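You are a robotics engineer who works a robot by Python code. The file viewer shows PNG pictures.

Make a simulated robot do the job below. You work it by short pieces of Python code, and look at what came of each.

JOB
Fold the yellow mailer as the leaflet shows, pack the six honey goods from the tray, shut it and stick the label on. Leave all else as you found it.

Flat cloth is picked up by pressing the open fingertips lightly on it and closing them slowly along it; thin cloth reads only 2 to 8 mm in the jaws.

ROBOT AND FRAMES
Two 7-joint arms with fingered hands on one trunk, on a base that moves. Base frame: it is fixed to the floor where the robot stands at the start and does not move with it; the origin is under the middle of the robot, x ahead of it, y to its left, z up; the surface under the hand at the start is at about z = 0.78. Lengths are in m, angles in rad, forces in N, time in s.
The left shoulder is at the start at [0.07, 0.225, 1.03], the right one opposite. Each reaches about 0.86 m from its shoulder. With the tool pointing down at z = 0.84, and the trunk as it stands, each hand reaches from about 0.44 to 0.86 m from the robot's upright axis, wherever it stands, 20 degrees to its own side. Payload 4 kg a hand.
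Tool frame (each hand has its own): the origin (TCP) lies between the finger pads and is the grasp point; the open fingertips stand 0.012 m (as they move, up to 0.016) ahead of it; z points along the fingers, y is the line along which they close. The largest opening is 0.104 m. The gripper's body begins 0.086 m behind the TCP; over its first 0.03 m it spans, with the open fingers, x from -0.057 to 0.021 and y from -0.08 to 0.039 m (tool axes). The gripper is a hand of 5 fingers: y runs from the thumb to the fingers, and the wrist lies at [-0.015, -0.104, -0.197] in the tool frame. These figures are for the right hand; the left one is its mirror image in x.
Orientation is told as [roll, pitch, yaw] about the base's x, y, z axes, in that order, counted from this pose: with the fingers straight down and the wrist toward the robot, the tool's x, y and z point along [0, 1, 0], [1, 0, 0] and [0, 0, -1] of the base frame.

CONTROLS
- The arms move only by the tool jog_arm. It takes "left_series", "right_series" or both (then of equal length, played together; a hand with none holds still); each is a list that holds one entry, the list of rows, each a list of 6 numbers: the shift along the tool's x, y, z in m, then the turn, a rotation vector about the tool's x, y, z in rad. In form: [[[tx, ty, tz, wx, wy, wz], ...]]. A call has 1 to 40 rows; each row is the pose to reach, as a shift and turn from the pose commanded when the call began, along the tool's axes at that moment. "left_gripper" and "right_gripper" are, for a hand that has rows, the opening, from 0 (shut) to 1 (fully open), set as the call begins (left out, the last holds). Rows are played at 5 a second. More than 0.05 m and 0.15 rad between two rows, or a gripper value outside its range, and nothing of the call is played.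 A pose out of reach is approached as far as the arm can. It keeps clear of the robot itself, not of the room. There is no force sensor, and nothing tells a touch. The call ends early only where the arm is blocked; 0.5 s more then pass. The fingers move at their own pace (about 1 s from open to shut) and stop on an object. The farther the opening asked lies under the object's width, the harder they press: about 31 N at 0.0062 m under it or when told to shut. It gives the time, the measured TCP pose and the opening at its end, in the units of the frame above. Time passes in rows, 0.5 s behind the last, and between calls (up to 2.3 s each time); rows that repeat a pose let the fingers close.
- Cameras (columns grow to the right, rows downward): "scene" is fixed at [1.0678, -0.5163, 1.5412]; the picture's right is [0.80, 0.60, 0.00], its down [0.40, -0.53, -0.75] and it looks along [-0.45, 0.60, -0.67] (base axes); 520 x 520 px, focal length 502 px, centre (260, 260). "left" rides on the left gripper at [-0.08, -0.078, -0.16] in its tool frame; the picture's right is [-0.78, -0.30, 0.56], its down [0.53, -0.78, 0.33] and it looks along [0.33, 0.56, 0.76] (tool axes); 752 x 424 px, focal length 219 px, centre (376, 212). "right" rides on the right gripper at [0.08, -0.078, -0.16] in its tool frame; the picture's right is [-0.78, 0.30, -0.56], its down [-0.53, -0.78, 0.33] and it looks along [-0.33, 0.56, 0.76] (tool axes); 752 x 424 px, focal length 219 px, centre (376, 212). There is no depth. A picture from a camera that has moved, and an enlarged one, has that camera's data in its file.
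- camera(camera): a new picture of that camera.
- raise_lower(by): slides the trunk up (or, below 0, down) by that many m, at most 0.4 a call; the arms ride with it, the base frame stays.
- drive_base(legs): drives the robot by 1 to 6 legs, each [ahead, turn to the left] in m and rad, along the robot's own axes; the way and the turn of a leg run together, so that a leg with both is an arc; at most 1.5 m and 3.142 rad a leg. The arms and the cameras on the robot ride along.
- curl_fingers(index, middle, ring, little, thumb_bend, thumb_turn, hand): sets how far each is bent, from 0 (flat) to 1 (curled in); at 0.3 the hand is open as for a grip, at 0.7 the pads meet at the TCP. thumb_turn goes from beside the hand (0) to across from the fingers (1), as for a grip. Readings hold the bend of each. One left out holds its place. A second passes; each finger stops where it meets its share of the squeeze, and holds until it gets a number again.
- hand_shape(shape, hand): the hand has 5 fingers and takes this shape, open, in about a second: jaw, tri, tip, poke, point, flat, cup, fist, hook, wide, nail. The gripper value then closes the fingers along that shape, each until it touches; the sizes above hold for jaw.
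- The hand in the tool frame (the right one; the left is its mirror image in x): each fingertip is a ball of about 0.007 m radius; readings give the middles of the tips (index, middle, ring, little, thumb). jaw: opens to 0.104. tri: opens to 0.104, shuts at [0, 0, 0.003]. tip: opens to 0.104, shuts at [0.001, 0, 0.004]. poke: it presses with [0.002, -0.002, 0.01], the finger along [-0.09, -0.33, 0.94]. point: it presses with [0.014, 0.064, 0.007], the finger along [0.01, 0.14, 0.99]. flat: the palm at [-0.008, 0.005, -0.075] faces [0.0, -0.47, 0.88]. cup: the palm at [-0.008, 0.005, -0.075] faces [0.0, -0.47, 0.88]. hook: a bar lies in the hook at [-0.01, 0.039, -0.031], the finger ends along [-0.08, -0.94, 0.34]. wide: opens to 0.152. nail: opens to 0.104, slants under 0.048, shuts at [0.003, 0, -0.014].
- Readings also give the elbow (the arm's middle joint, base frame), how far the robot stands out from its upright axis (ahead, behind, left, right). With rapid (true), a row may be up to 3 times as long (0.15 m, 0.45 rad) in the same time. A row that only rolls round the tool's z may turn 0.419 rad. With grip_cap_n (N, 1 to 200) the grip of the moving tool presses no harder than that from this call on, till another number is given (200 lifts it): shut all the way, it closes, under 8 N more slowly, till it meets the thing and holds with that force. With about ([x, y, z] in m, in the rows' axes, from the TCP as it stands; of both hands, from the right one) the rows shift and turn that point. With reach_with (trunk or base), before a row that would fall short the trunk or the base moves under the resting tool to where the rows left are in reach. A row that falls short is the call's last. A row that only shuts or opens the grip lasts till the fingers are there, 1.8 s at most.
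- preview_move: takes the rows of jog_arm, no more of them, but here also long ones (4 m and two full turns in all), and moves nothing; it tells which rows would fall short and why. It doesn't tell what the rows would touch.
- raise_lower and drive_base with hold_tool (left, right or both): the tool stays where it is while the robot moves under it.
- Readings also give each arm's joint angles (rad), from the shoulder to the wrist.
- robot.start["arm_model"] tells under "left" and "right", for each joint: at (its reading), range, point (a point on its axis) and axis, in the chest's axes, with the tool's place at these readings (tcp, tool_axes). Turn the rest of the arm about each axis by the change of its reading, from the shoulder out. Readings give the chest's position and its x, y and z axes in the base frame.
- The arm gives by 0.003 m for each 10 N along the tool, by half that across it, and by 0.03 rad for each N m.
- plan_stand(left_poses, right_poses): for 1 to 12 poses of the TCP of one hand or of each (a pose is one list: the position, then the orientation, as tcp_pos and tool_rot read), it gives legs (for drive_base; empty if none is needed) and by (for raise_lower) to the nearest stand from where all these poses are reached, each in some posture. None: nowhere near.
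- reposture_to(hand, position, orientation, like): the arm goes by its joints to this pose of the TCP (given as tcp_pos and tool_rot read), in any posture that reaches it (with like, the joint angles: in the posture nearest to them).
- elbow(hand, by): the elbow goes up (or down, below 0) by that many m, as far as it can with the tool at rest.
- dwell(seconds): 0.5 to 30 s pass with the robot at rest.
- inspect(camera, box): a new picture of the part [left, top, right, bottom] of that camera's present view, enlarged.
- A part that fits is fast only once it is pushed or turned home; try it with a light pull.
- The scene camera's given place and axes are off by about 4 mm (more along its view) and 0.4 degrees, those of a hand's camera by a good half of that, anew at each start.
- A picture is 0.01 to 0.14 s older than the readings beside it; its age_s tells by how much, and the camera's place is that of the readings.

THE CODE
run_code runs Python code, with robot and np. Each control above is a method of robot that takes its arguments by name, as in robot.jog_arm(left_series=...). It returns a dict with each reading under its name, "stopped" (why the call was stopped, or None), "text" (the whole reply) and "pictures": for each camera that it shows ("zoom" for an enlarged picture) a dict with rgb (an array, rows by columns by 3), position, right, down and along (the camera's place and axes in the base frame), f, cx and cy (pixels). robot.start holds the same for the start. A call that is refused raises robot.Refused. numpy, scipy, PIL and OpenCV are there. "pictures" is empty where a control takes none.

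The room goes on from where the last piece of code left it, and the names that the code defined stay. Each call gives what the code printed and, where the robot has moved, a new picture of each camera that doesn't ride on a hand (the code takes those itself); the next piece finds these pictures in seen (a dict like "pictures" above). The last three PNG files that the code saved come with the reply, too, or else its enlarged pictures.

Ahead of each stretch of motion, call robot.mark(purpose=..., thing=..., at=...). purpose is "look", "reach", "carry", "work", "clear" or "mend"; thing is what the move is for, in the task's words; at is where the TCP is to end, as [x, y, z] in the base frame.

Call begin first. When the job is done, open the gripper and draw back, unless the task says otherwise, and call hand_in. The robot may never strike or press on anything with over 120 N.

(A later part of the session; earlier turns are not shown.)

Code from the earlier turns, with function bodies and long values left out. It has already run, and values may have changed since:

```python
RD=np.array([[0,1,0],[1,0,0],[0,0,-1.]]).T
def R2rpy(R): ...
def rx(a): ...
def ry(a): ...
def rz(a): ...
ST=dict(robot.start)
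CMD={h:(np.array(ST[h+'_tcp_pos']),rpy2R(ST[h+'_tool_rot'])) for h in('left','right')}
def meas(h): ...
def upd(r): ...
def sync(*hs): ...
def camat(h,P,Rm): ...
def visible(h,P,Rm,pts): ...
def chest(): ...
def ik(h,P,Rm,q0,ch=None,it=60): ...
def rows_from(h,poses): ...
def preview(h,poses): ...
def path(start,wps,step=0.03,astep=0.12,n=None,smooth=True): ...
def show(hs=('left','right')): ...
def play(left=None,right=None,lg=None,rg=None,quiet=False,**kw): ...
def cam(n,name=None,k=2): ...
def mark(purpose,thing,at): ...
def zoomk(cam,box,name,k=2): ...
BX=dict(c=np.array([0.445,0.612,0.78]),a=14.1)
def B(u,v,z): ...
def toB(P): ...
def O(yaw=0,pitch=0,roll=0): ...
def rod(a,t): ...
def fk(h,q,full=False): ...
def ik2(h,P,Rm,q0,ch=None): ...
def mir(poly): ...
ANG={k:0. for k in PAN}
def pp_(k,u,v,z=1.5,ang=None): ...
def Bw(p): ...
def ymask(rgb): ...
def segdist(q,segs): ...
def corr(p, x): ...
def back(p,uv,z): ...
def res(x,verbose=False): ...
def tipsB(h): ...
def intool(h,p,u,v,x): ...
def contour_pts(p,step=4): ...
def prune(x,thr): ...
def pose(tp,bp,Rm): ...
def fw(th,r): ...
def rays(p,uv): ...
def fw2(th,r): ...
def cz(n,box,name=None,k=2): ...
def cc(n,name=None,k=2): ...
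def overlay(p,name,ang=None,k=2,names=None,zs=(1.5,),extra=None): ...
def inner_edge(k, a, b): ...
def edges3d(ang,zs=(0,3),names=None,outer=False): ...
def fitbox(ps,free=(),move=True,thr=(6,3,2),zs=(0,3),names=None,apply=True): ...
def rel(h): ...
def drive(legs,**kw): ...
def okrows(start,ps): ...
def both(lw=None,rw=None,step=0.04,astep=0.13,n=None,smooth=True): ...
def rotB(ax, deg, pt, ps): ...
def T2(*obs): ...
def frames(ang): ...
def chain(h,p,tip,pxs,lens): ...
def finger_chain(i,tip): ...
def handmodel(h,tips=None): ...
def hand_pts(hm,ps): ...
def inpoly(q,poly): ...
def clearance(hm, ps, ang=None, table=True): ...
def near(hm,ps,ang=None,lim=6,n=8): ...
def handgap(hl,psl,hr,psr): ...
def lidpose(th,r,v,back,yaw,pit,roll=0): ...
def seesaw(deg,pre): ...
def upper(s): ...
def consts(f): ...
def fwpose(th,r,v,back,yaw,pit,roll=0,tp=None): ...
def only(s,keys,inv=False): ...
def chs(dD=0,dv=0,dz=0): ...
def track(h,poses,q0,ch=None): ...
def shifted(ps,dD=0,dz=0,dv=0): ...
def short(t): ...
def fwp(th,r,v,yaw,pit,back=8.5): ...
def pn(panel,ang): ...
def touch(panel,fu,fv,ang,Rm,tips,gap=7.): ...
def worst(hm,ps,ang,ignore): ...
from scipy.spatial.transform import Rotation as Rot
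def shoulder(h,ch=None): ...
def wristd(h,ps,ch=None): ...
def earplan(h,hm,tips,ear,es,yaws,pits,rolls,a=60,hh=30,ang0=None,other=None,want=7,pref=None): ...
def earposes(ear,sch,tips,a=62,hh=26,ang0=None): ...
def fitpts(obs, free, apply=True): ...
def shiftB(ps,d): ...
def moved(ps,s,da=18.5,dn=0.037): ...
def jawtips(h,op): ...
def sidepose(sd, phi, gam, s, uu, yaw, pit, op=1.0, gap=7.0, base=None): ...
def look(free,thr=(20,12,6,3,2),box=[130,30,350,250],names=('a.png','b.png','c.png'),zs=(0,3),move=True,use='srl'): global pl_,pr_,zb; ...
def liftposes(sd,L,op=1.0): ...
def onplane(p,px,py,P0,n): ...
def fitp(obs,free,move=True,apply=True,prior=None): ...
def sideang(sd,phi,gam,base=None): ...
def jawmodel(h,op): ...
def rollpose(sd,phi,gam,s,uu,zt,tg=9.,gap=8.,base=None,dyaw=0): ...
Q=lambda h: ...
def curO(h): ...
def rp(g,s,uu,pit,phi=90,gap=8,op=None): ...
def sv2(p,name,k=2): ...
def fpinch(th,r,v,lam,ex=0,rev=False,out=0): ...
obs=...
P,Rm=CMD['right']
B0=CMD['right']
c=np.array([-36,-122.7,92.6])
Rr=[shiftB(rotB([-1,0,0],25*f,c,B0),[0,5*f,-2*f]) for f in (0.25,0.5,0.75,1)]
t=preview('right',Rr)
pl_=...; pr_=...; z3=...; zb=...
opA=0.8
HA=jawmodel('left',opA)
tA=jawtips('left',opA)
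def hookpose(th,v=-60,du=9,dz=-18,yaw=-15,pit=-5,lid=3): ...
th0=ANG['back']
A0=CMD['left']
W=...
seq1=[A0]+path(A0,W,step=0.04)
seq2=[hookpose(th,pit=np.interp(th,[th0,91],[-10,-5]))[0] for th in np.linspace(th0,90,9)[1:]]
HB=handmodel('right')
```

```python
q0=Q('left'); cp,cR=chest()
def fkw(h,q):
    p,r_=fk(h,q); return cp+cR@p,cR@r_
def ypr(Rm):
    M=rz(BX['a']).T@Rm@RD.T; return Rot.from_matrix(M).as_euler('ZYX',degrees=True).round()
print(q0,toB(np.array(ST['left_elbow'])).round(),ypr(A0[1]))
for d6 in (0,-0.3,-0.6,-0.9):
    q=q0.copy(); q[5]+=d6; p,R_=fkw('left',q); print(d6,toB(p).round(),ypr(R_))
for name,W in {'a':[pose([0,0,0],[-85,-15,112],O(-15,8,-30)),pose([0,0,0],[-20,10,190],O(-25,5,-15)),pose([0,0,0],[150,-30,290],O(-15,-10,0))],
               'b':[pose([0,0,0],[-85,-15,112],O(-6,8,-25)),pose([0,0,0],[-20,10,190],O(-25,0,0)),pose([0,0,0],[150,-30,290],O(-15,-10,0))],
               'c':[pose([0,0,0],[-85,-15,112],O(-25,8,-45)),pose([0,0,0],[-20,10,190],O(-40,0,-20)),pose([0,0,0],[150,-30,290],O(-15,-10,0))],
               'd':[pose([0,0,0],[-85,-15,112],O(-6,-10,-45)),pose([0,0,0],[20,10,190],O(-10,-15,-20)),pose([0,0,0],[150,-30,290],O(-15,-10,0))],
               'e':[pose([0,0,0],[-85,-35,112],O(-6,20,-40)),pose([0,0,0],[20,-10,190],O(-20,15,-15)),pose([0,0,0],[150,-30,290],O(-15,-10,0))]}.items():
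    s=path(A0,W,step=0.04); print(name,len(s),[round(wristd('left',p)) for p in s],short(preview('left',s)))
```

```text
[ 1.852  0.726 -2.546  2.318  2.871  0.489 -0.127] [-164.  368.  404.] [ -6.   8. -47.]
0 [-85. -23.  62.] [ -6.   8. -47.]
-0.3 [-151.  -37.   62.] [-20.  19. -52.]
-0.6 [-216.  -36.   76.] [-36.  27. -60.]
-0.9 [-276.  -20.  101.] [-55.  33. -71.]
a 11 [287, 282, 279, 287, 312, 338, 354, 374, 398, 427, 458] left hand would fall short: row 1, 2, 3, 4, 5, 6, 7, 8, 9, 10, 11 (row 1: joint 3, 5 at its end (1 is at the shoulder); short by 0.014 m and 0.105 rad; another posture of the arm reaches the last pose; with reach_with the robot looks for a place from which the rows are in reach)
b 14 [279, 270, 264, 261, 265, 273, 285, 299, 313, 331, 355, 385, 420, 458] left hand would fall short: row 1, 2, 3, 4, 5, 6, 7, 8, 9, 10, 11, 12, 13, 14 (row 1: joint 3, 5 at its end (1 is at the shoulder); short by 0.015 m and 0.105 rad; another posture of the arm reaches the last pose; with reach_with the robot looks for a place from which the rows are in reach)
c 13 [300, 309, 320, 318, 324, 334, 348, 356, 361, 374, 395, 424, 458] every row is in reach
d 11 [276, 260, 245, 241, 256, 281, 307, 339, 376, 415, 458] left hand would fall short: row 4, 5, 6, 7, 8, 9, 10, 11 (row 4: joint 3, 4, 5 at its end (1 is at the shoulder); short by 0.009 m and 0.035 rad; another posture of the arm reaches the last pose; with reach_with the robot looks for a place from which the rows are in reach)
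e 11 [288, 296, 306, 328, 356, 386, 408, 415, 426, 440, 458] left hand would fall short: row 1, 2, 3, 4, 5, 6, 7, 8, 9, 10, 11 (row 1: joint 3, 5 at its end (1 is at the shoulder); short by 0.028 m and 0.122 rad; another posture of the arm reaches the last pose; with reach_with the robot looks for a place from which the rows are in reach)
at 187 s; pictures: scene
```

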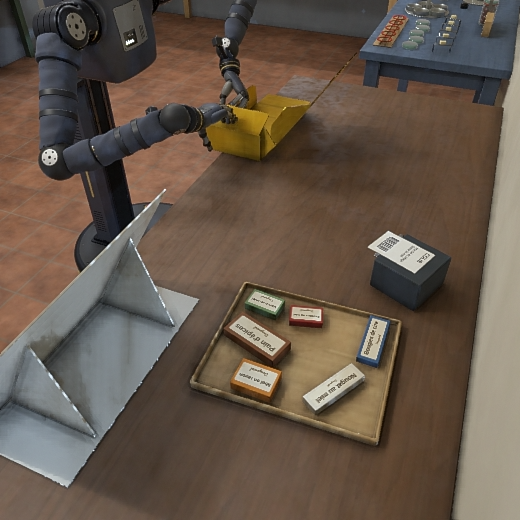

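```python
ANG['back']=52; ANG['lid']=4.5; th0=52
hp=lambda th,**k: hookpose(th,v=-45,yaw=-20,lid=4.5,**k)[0]
W=[pose([0,0,0],[-88,2,112],O(-22,8,-45)),pose([0,0,0],[-10,15,195],O(-35,0,-20)),pose([0,0,0],[150,-15,290],O(-22,-10,-3)),hp(th0,du=24,dz=24,pit=-10),hp(th0,du=16,dz=-20,pit=-10)]
seq1=[A0]+path(A0,W,step=0.04)
ths=np.linspace(th0,88,9)[1:]
seq2=[hp(th,pit=np.interp(th,[th0,88],[-10,-5])) for th in ths]
for ps in seq1: print(toB(ps[0]).round(),near(HA,ps,dict(ANG,front=80),lim=14,n=4),handgap(HA,ps,HB,CMD['right'])[0],round(wristd('left',ps)))
print(near(HB,meas('right'),dict(ANG,back=90,lid=3,dustR=46),lim=20,n=30))
print(okrows(A0,seq1+seq2),len(seq1+seq2),short(preview('left',seq1+seq2)))
```

```text
[-87. -24.  60.]  76 293
[-89. -12.  82.]  77 295
[-89.  -2. 102.]  81 304
[-86.   6. 122.]  88 307
[-74.  12. 140.]  93 310
[-57.  15. 157.]  100 321
[-35.  17. 175.]  108 336
[-13.  15. 193.]  117 354
[ 11.  11. 213.]  132 364
[ 41.   6. 238.]  156 382
[ 74.  -1. 262.]  183 406
[110.  -8. 281.]  196 432
[145. -14. 290.]  208 456
[188. -19. 289.]  223 495
[233. -22. 285.]  247 537
[249. -23. 277.]  254 550
[241. -23. 236.] indexM-tuck:4o indexD-tuck:6o indexP-tuck:12i 231 536
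indexD-inR:-0o middleD-inR:1o indexD-stripR:5o middleD-stripR:5o ringD-inR:6o ringD-stripR:10o middleD-outR:12i indexD-outR:12i littleP-dustR:15i indexD-earFR:15i ringD-outR:15i indexM-inR:16o middleM-inR:16o indexM-stripR:18o palm-dustR:18i middleD-earFR:20i
True 25 left hand would fall short: row 2, 3, 4, 5, 6, 7, 8, 9, 10, 11, 12, 13, 14, 15, 16, 17 (row 2: joint 3, 5 at its end (1 is at the shoulder); short by 0.011 m and 0.035 rad; another posture of the arm reaches the last pose; with reach_with the robot looks for a place from which the rows are in reach)
at 187 s; pictures: scene
```

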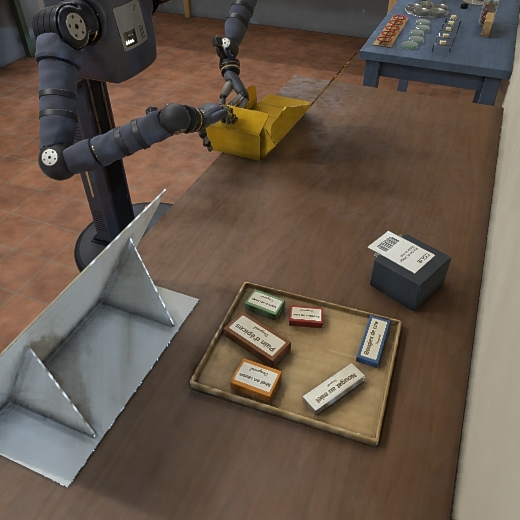

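```python
for w1,w2 in [(([-85,-12,112],(-30,6,-45)),([-20,10,190],(-45,0,-20))),(([-88,-8,112],(-34,2,-42)),([-20,10,190],(-50,-5,-15))),(([-85,-15,112],(-25,8,-45)),([-20,10,190],(-40,0,-20)))]:
    W=[pose([0,0,0],w1[0],O(*w1[1])),pose([0,0,0],w2[0],O(*w2[1])),pose([0,0,0],[150,-15,290],O(-25,-10,-3)),hp(th0,du=24,dz=24,pit=-10),hp(th0,du=16,dz=-20,pit=-10)]
    seq1=[A0]+path(A0,W,step=0.04)
    t=preview('left',seq1+seq2); print(len(seq1),short(t))
    print([near(HA,ps,dict(ANG,front=80),lim=14,n=3) for ps in seq1[:7]])
    if t.startswith('every'): break
```

```text
18 every row is in reach
['', '', '', 'indexD-inR:8i indexM-inR:11i', 'indexD-inR:5i', '', '']
at 187 s; pictures: scene
```

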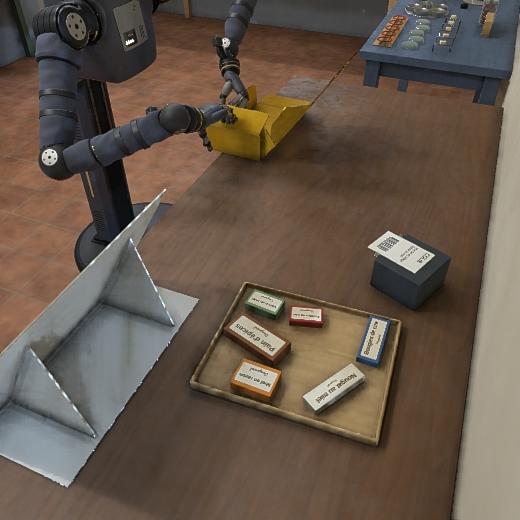

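```python
opA=0.65; HA=jawmodel('left',opA); tA=jawtips('left',opA)
W=[pose([0,0,0],[-85,-9,112],O(-31,6,-45)),pose([0,0,0],[-20,16,190],O(-46,0,-20)),pose([0,0,0],[150,-15,290],O(-25,-10,-3)),hp(th0,du=26,dz=24,pit=-10),hp(th0,du=16,dz=-20,pit=-10)]
seq1=[A0]+path(A0,W,step=0.04); seq2=[hp(th,pit=np.interp(th,[th0,88],[-10,-5])) for th in ths]
print([near(HA,ps,dict(ANG,front=80),lim=14,n=3) for ps in seq1])
t=preview('left',seq1+seq2); print(short(t))
if t.startswith('every'):
    mark('reach','yellow mailer lid',seq1[-1][0])
    play(left=seq1,lg=opA)
    ANG['front']=78
    zb=cz('scene',[150,20,390,260]); pr_=cc('right'); pl_=cc('left')
    fitbox([zb,pr_,pl_],free=['front','back','lid','outR','stripR'],thr=(12,8,5,3))
    for p,n in zip((zb,pr_,pl_),('a.png','b.png','c.png')): overlay(p,n)
    print(tipsB('left').round(),tipsB('right').round()); show(('right',))
```

```text
['', '', '', 'indexD-inR:13i', 'indexD-inR:11i', '', '', '', '', '', '', '', '', '', '', '', '', 'indexM-tuck:8o indexD-tuck:9o']
every row is in reach
left tcp [0.4361 0.6458 1.0128] rpy [-0.2 -9.7 -8.5] err mm [ 1.4  2.6 -4.4] deg [-0.1  0.3 -0.1] gap 0.0682 q [ 2.01  0.24 -2.17  1.22  1.66 -0.59  0.68]
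fit dxy,da [2.41 1.3  0.04] {'front': 76.4, 'back': 52.3, 'lid': 4.7, 'outR': 94.1, 'stripR': 59.1} n [157, 122, 189] of [207, 218, 311] med 0.49
[[285. -44. 235.]
 [290. -28. 236.]
 [294. -13. 239.]
 [297.   3. 251.]
 [209. -10. 223.]] [[ -38. -117.   92.]
 [ -21. -120.   93.]
 [  -4. -121.   98.]
 [   9. -130.  110.]
 [ -37. -204.   48.]]
right tcp [0.1867 0.454  0.8536] rpy [ -2.9 -27.7  97.9] err mm [0.4 1.6 2. ] deg [ 0.7 -0.2 -0. ] gap 0.0832 q [ 0.26  0.71 -0.35  2.02 -1.5   1.13  2.21]
at 193 s; pictures: scene, a.png, b.png, c.png
```

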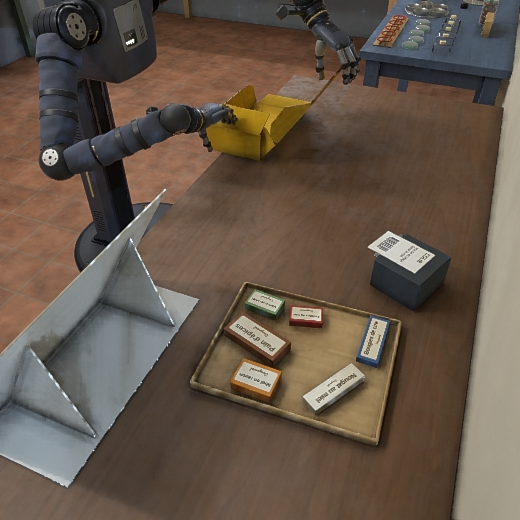

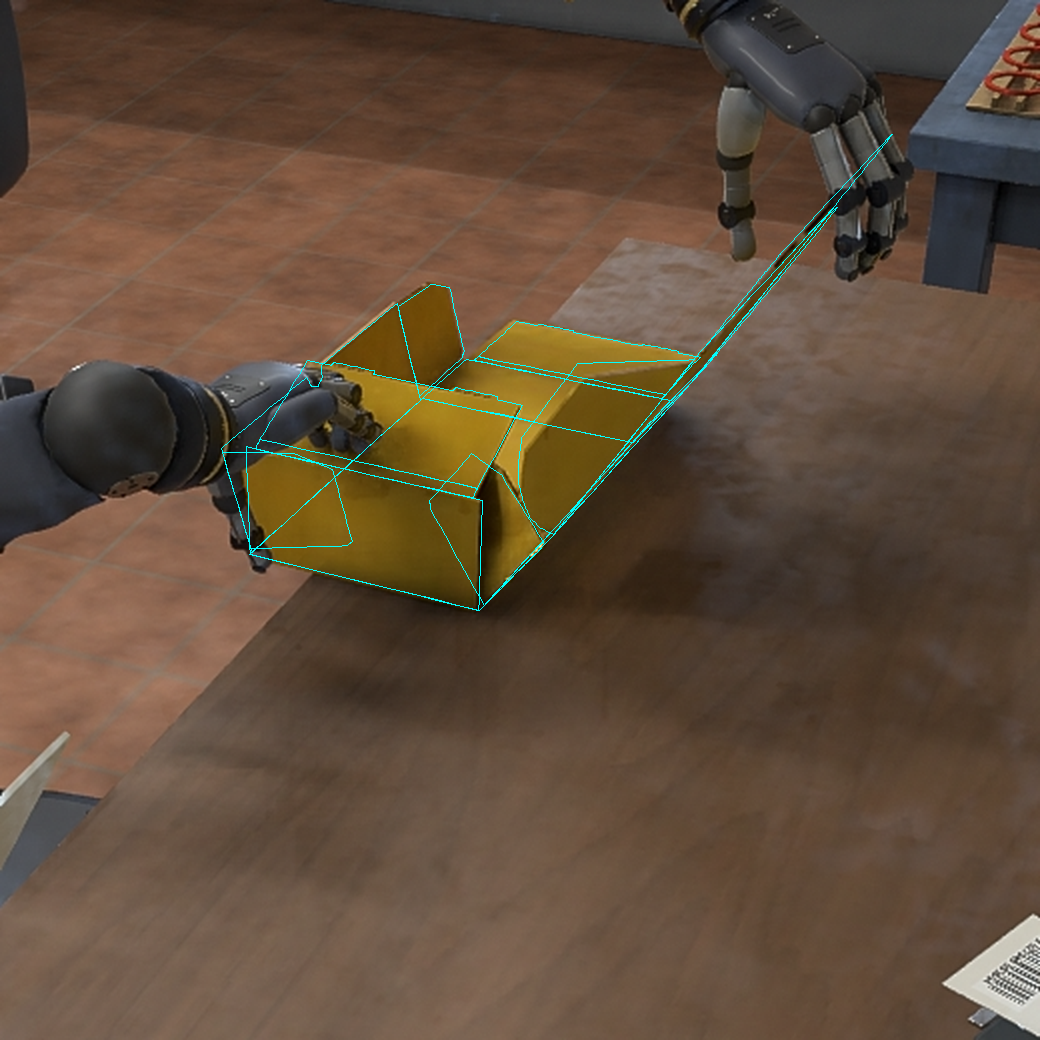

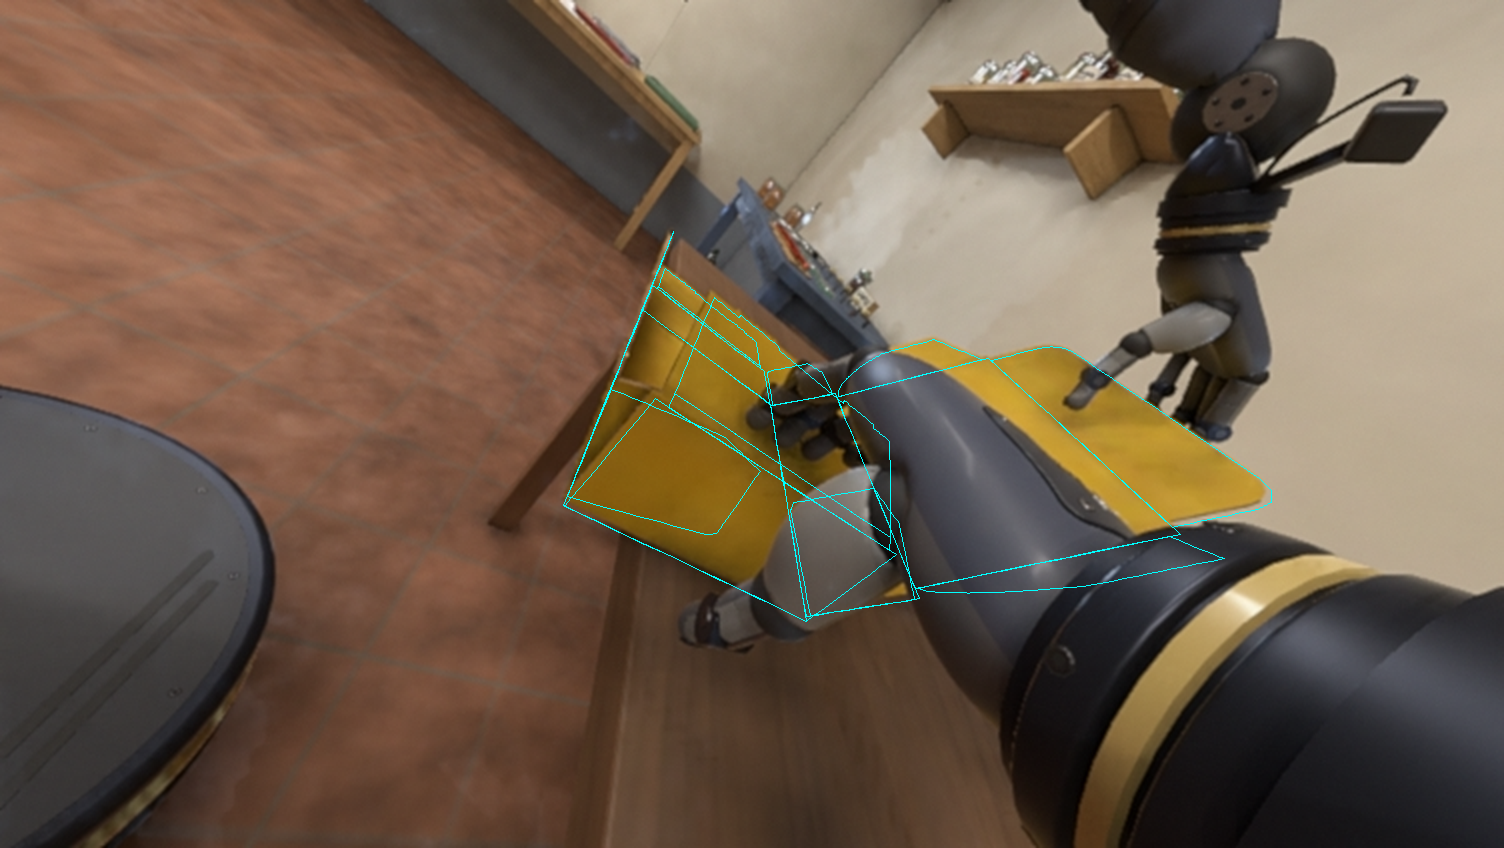

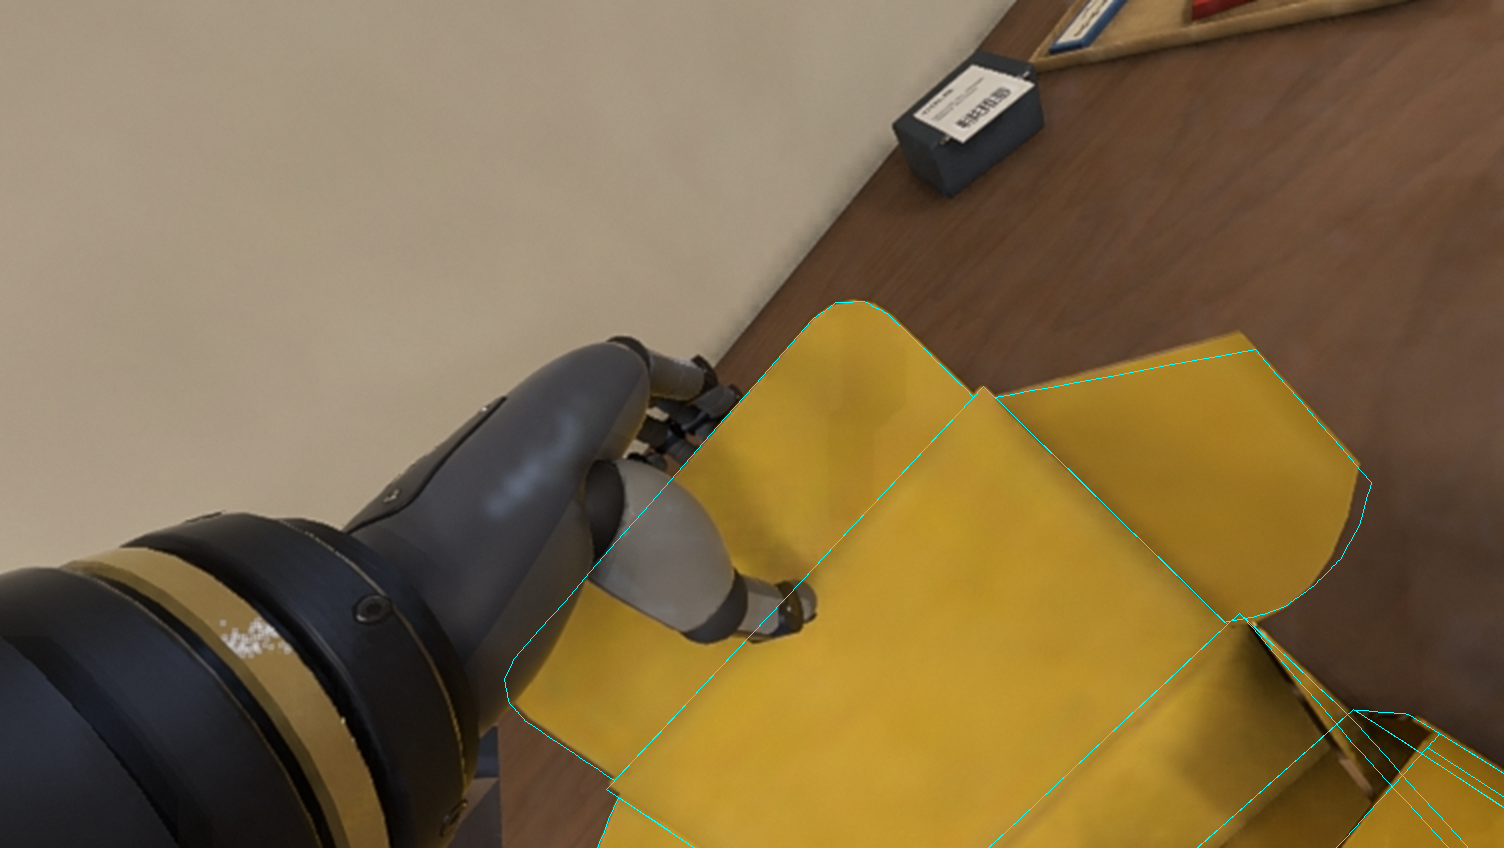

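```python
z4=cz('left',[600,290,752,424],'a.png',k=1); z5=cz('right',[285,140,385,230],'b.png',k=1); z6=cz('scene',[245,110,285,150],'c.png',k=1)
fitpts([(pl_,'earBR',157.9,-185.6,1338,757)],['earBR'])
print(pp_('earBR',145,-212.2).round(),pp_('earBR',157.9,-185.6).round())
```

```text
{'earBR': np.float64(119.8)} [ -1.5 -10.9]
[ 67. -90.  90.] [  93. -104.   86.]
at 193 s; pictures: a.png, b.png, c.png
```

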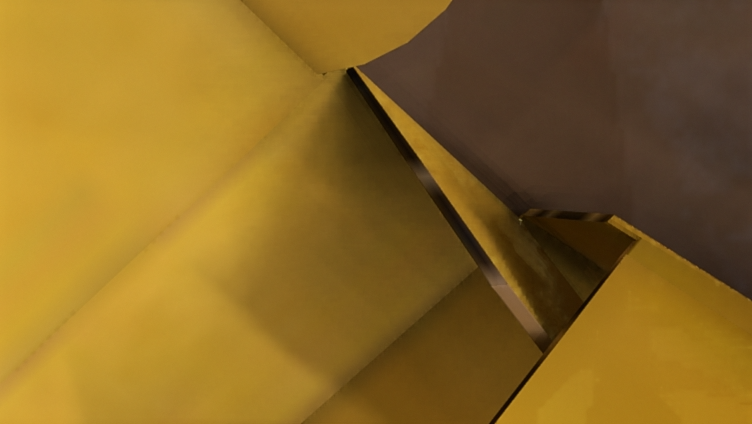

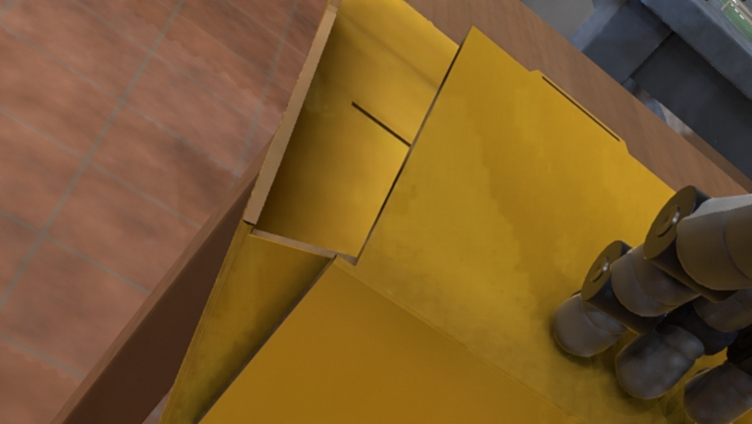

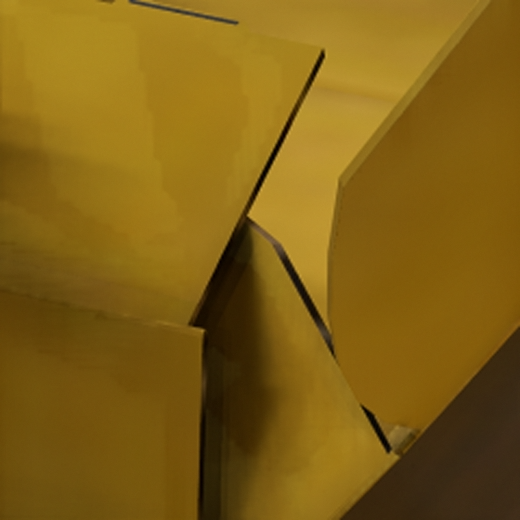

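```python
ths=np.linspace(52,87,9)[1:]
seq2=[hp(th,pit=np.interp(th,[th0,88],[-10,-5]),dz=-16) for th in ths]
B0=CMD['right']
Rr=[shiftB(B0,[0,-5*f,-2*g]) for f,g in zip((0,0,0.1,0.4,0.7,1,1,1),(0,0.3,0.7,1,1,1,1,1))]
t=preview('left',seq2); print(short(t),okrows(CMD['left'],seq2))
if t.startswith('every'):
    mark('work','yellow mailer back wall',seq2[-1][0])
    play(left=seq2,right=Rr)
    ANG.update(back=85,lid=6,earBR=95); ANG.update(sideang('R',90,75))
    zb=cz('scene',[130,20,350,240]); pr_=cc('right'); pl_=cc('left')
    fitbox([zb,pr_,pl_],free=['front','back','lid','outR','stripR','dustR'],thr=(12,8,5,3))
    for p,n in zip((zb,pr_,pl_),('a.png','b.png','c.png')): overlay(p,n)
    print(tipsB('left').round(),tipsB('right').round(),ANG['inR'])
```

```text
every row is in reach True
left tcp [0.2536 0.6066 1.0795] rpy [ 0.1 -5.  -8.2] err mm [ 1.5 -0.3 -1.9] deg [0.1 0.1 0.2] gap 0.0682 q [ 2.43  0.44 -2.17  1.92  1.59 -0.77  1.1 ]
right tcp [0.187  0.4471 0.8534] rpy [ -3.  -28.1  98. ] err mm [-0.3 -0.4  3.8] deg [ 1.  -0.3 -0. ] gap 0.0828 q [ 0.24  0.72 -0.33  2.01 -1.48  1.13  2.19]
fit dxy,da [-2.87  2.36 -0.37] {'front': 78.4, 'back': 82.8, 'lid': 8.5, 'outR': 90.2, 'stripR': 69.8, 'dustR': 36.5} n [220, 182, 228] of [290, 265, 331] med 0.69
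[[101. -48. 298.]
 [106. -32. 300.]
 [111. -17. 303.]
 [114.  -2. 315.]
 [ 24. -15. 293.]] [[ -37. -128.   92.]
 [ -20. -130.   92.]
 [  -2. -131.   98.]
 [  11. -140.  111.]
 [ -35. -214.   48.]] 6.0
at 195 s; pictures: scene, a.png, b.png, c.png
```

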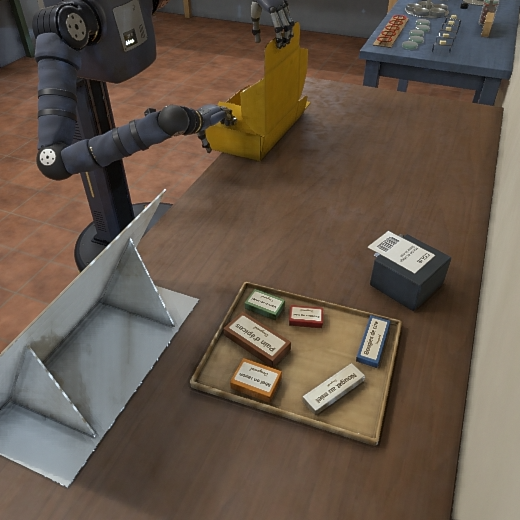

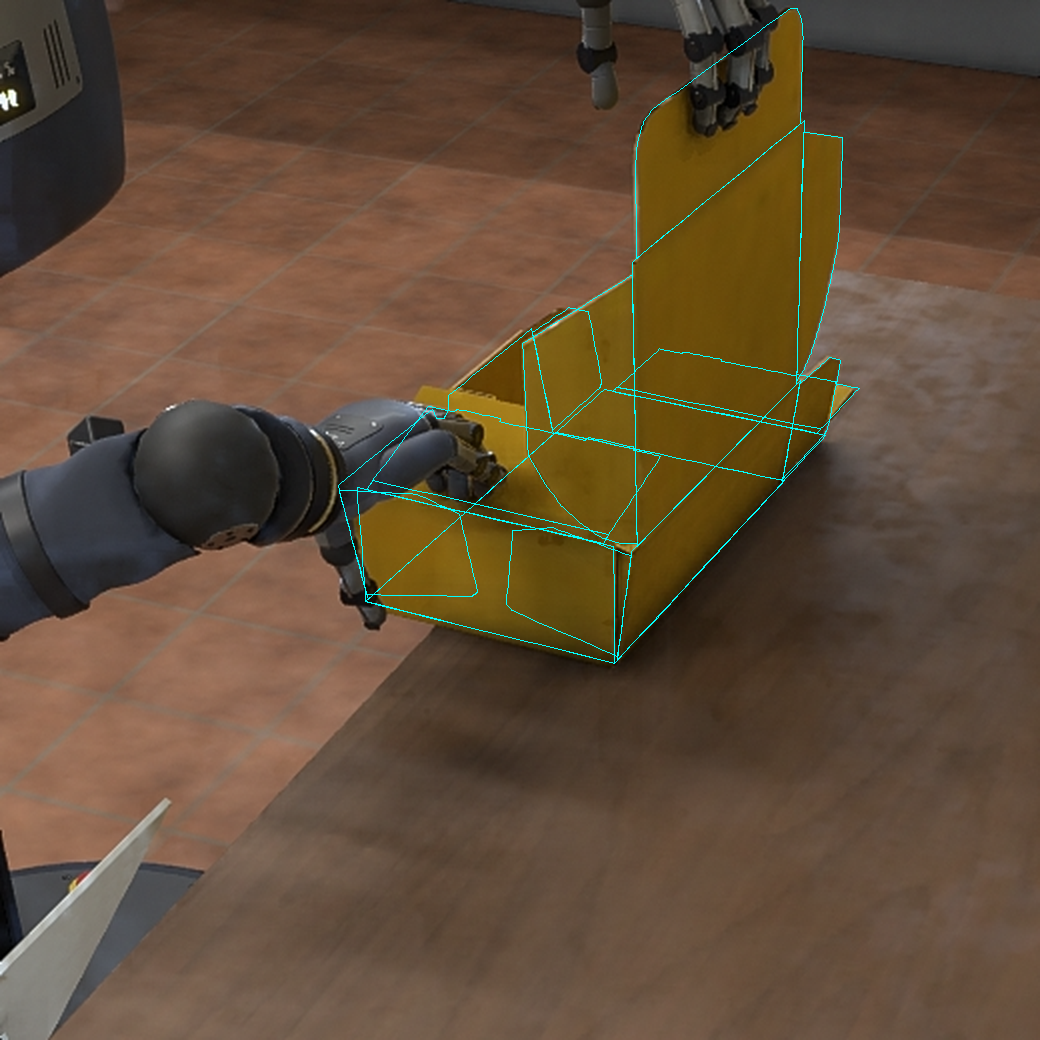

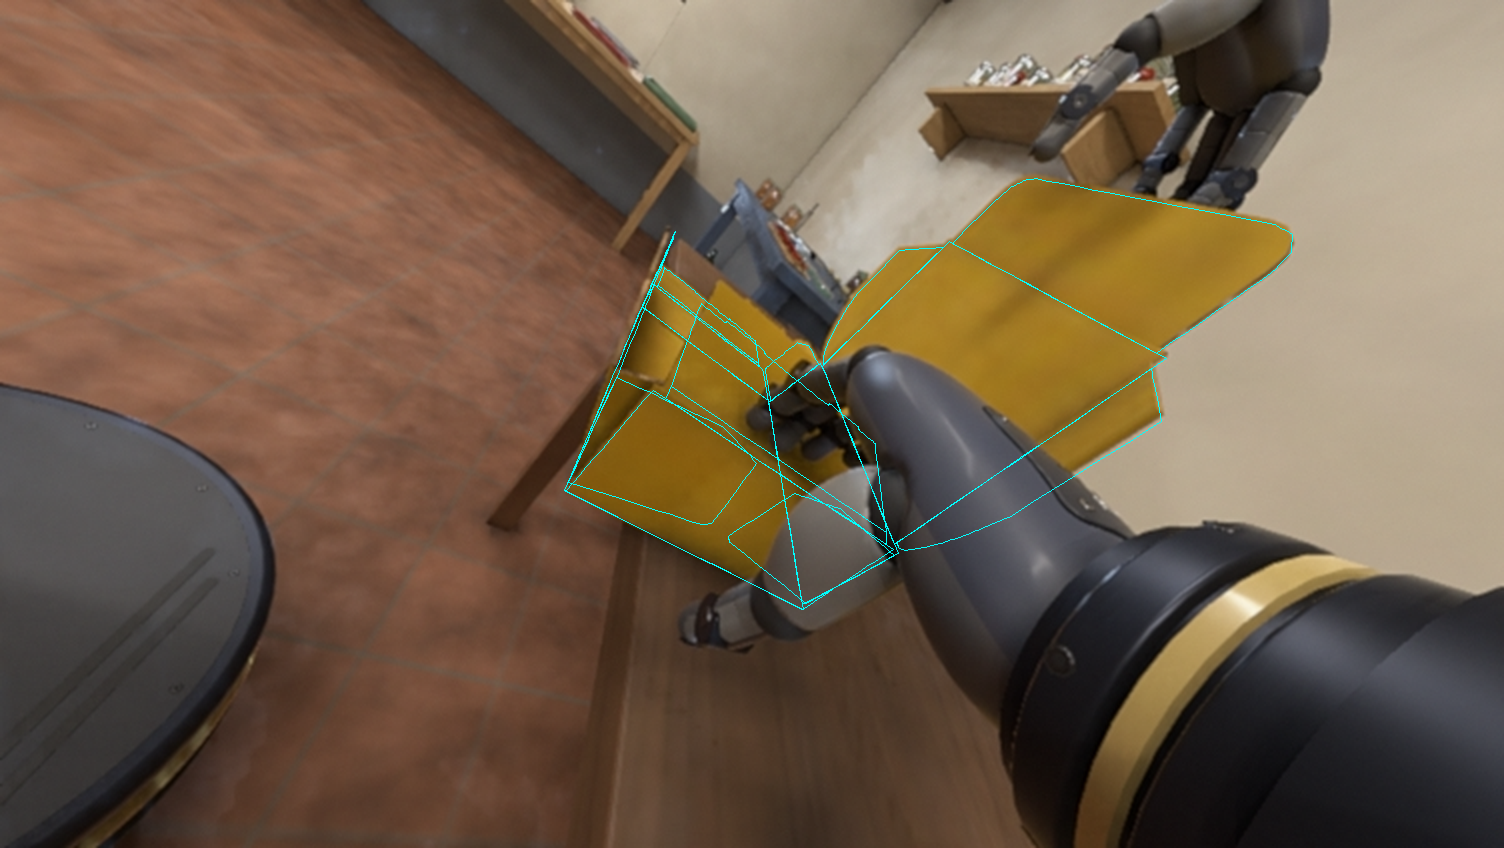

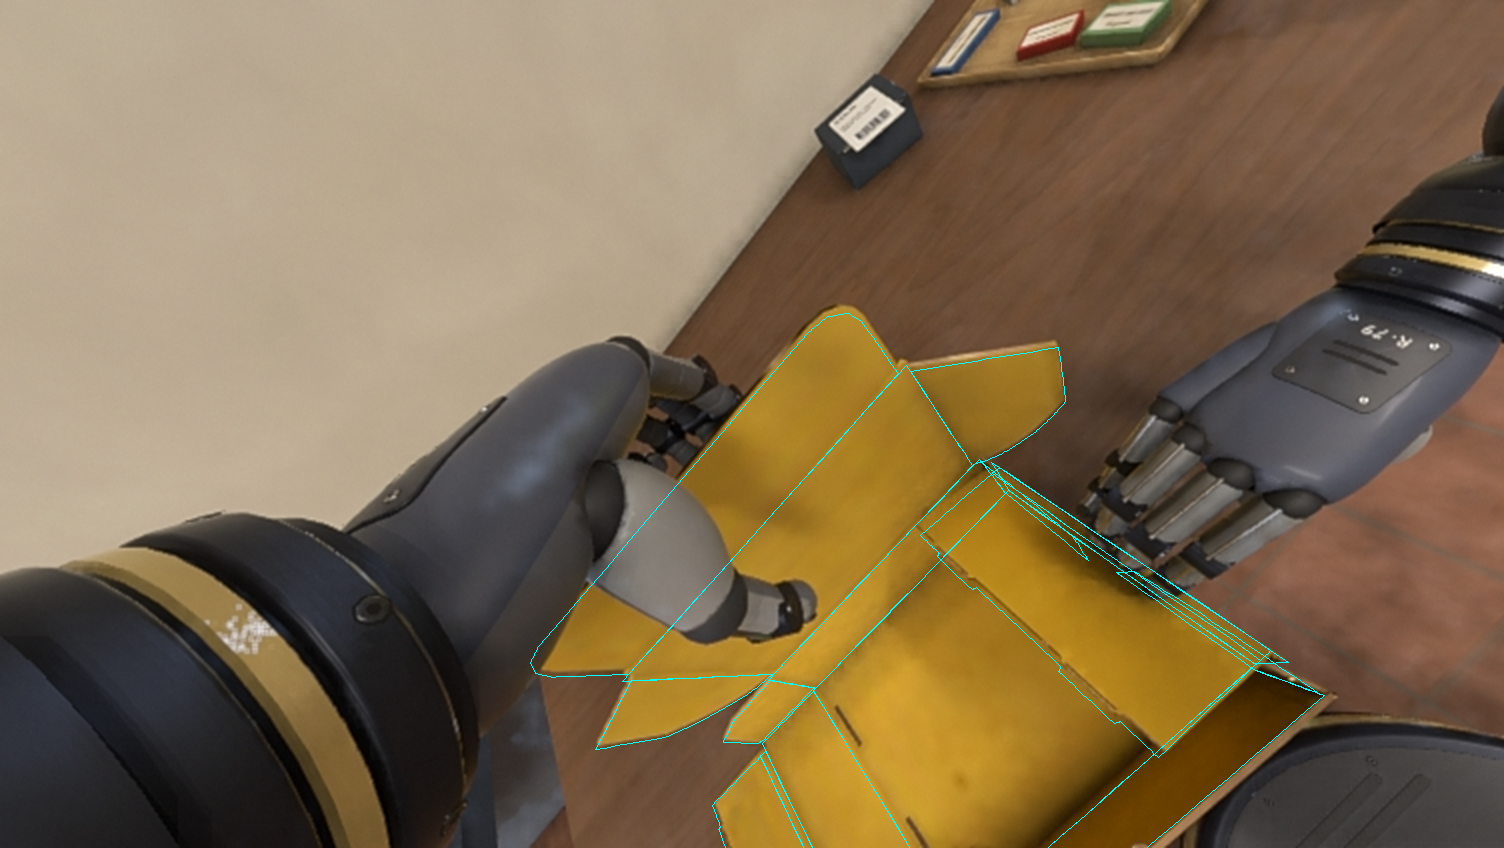

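```python
z4=cz('left',[445,215,535,295],'a.png',k=1); z5=cz('left',[590,290,690,380],'b.png',k=1); z6=cz('right',[285,130,395,230],'c.png',k=1)
obs=[(pr_,'inR',-80,-295,0,717,281),(pl_,'inR',-80,-295,1.5,1157,755),(zb,'inR',-80,-295,0,424,386),(zb,'outR',88,-134,1,614,663),(pr_,'outR',-88,-134,1,566,490),(pl_,'front',-164,-131,1.5,1328,696),(pl_,'outR',-87,-212,1.5,1275,653),(pl_,'inR',80,-295,1.5,918,523)]
fitp(obs,['outR','gamR','front'],move=False)
```

```text
[0. 0. 0.] {'outR': np.float64(91.9), 'gamR': np.float64(65.1), 'front': np.float64(77.8)} [[1.3, 2.3], [4.0, 0.4], [0.2, -0.9], [0.4, 0.6], [-1.1, 0.9], [-0.4, 0.6], [4.6, 6.1], [0.0, 3.8]]
at 195 s; pictures: a.png, b.png, c.png
```

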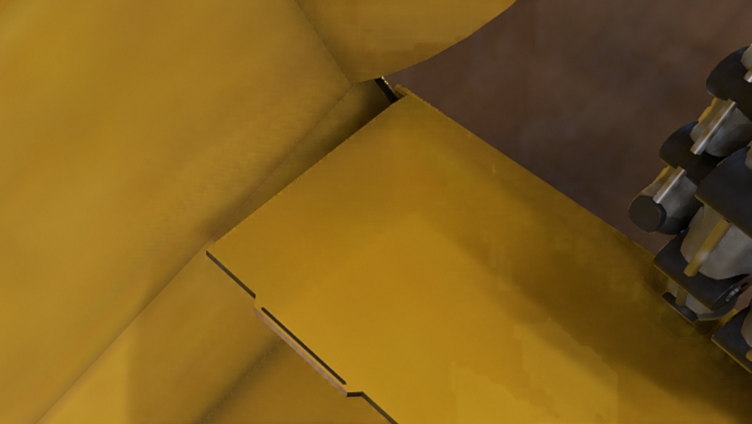

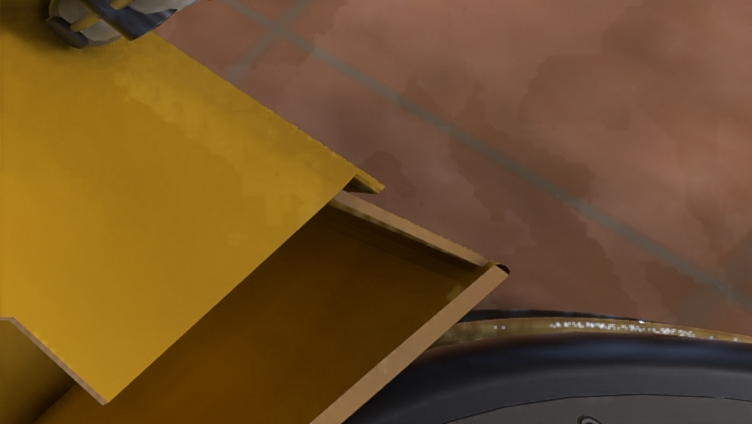

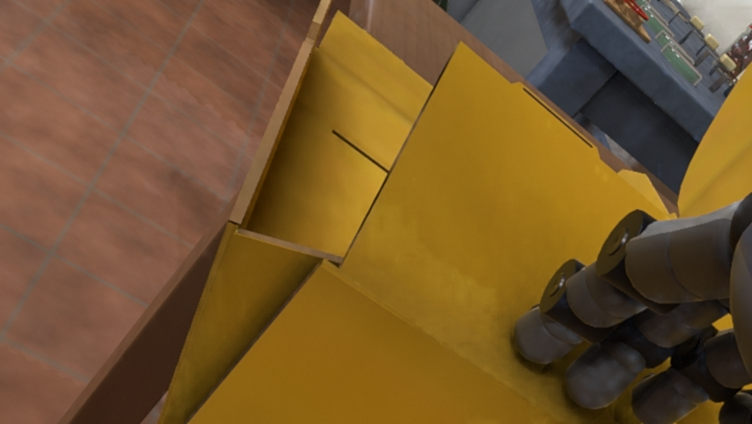

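```python
def roofpt(along,sig,uu,d=7.7,H=(-134.2,81.)):
    s_=np.radians(sig); return np.array([uu,H[0]+along*np.cos(s_)-d*np.sin(s_),H[1]+along*np.sin(s_)+d*np.cos(s_)])
A1=pose([0,0,3],[56,-30,290],O(-4,1))
Lr=path(CMD['left'],[A1],n=4)
tB=jawtips('right',0.8); tm=(tB[0]+tB[1])/2
Rw=[pose(tm,roofpt(a,s_,-27)+[0,0,dz],O(90,-27)) for a,s_,dz in [(22,22,-1.5),(36,14,-1.2),(48,4,-1)]]
Rr=[CMD['right']]*4+path(CMD['right'],Rw,n=6)
print(toB(CMD['left'][0]).round(),okrows(CMD['left'],Lr),[toB(p[0]+p[1]@tm/1000).round().tolist() for p in Rr[3:]])
print(near(HB,Rr[-1],dict(sideang('R',90,86),back=90,lid=8),lim=15,n=12))
t1=preview('left',Lr);t2=preview('right',Rr);print(short(t1),short(t2))
if t1.startswith('every') and t2.startswith('every'):
    mark('work','yellow mailer right inner wall',Rr[-1][0])
    play(left=Lr,right=Rr,lg=0.0)
    ANG.update(back=88,lid=9,earBR=92); ANG.update(sideang('R',90,85))
    zb=cz('scene',[130,20,350,240]); pr_=cc('right'); pl_=cc('left')
    fitbox([zb,pr_,pl_],free=['front','back','lid','dustR'],thr=(12,8,5,3))
    for p,n in zip((zb,pr_,pl_),('a.png','b.png','c.png')): overlay(p,n)
    print(tipsB('left').round(),tipsB('right').round())
```

```text
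[ 62. -28. 301.] True [[-27.0, -127.0, 89.0], [-27.0, -124.0, 92.0], [-27.0, -120.0, 94.0], [-27.0, -113.0, 95.0], [-27.0, -104.0, 96.0], [-27.0, -95.0, 95.0], [-27.0, -87.0, 91.0]]
middleD-inR:-2o indexD-inR:-2o ringD-inR:2o palm-dustR:9i indexM-inR:13o middleM-inR:15o
every row is in reach every row is in reach
left tcp [0.2482 0.6054 1.0719] rpy [0.  1.4 7.5] err mm [ 1.7  1.8 -1.3] deg [-0.1  0.4  0.3] gap 0.0422 q [ 2.45  0.32 -2.18  1.85  1.71 -0.93  1.31]
right tcp [0.1819 0.4863 0.8515] rpy [ -0.2 -27.1 101. ] err mm [-0.5 -0.9 -0.8] deg [ 0.1 -0.2 -0.3] gap 0.0844 q [ 0.36  0.63 -0.46  1.95 -1.52  1.18  2.24]
fit dxy,da [-4.89 10.28  2.63] {'front': 71.5, 'back': 82.5, 'lid': 15.6, 'dustR': 59.3} n [91, 61, 52] of [267, 259, 225] med 0.66
[[ 99. -53. 286.]
 [ 95. -34. 287.]
 [ 92. -20. 291.]
 [106.  -6. 304.]
 [ 43. -42. 290.]] [[ -38.  -98.   90.]
 [ -20.  -97.   90.]
 [  -4.  -99.   94.]
 [  10. -109.  106.]
 [ -36. -184.   46.]]
at 199 s; pictures: scene, a.png, b.png, c.png
```

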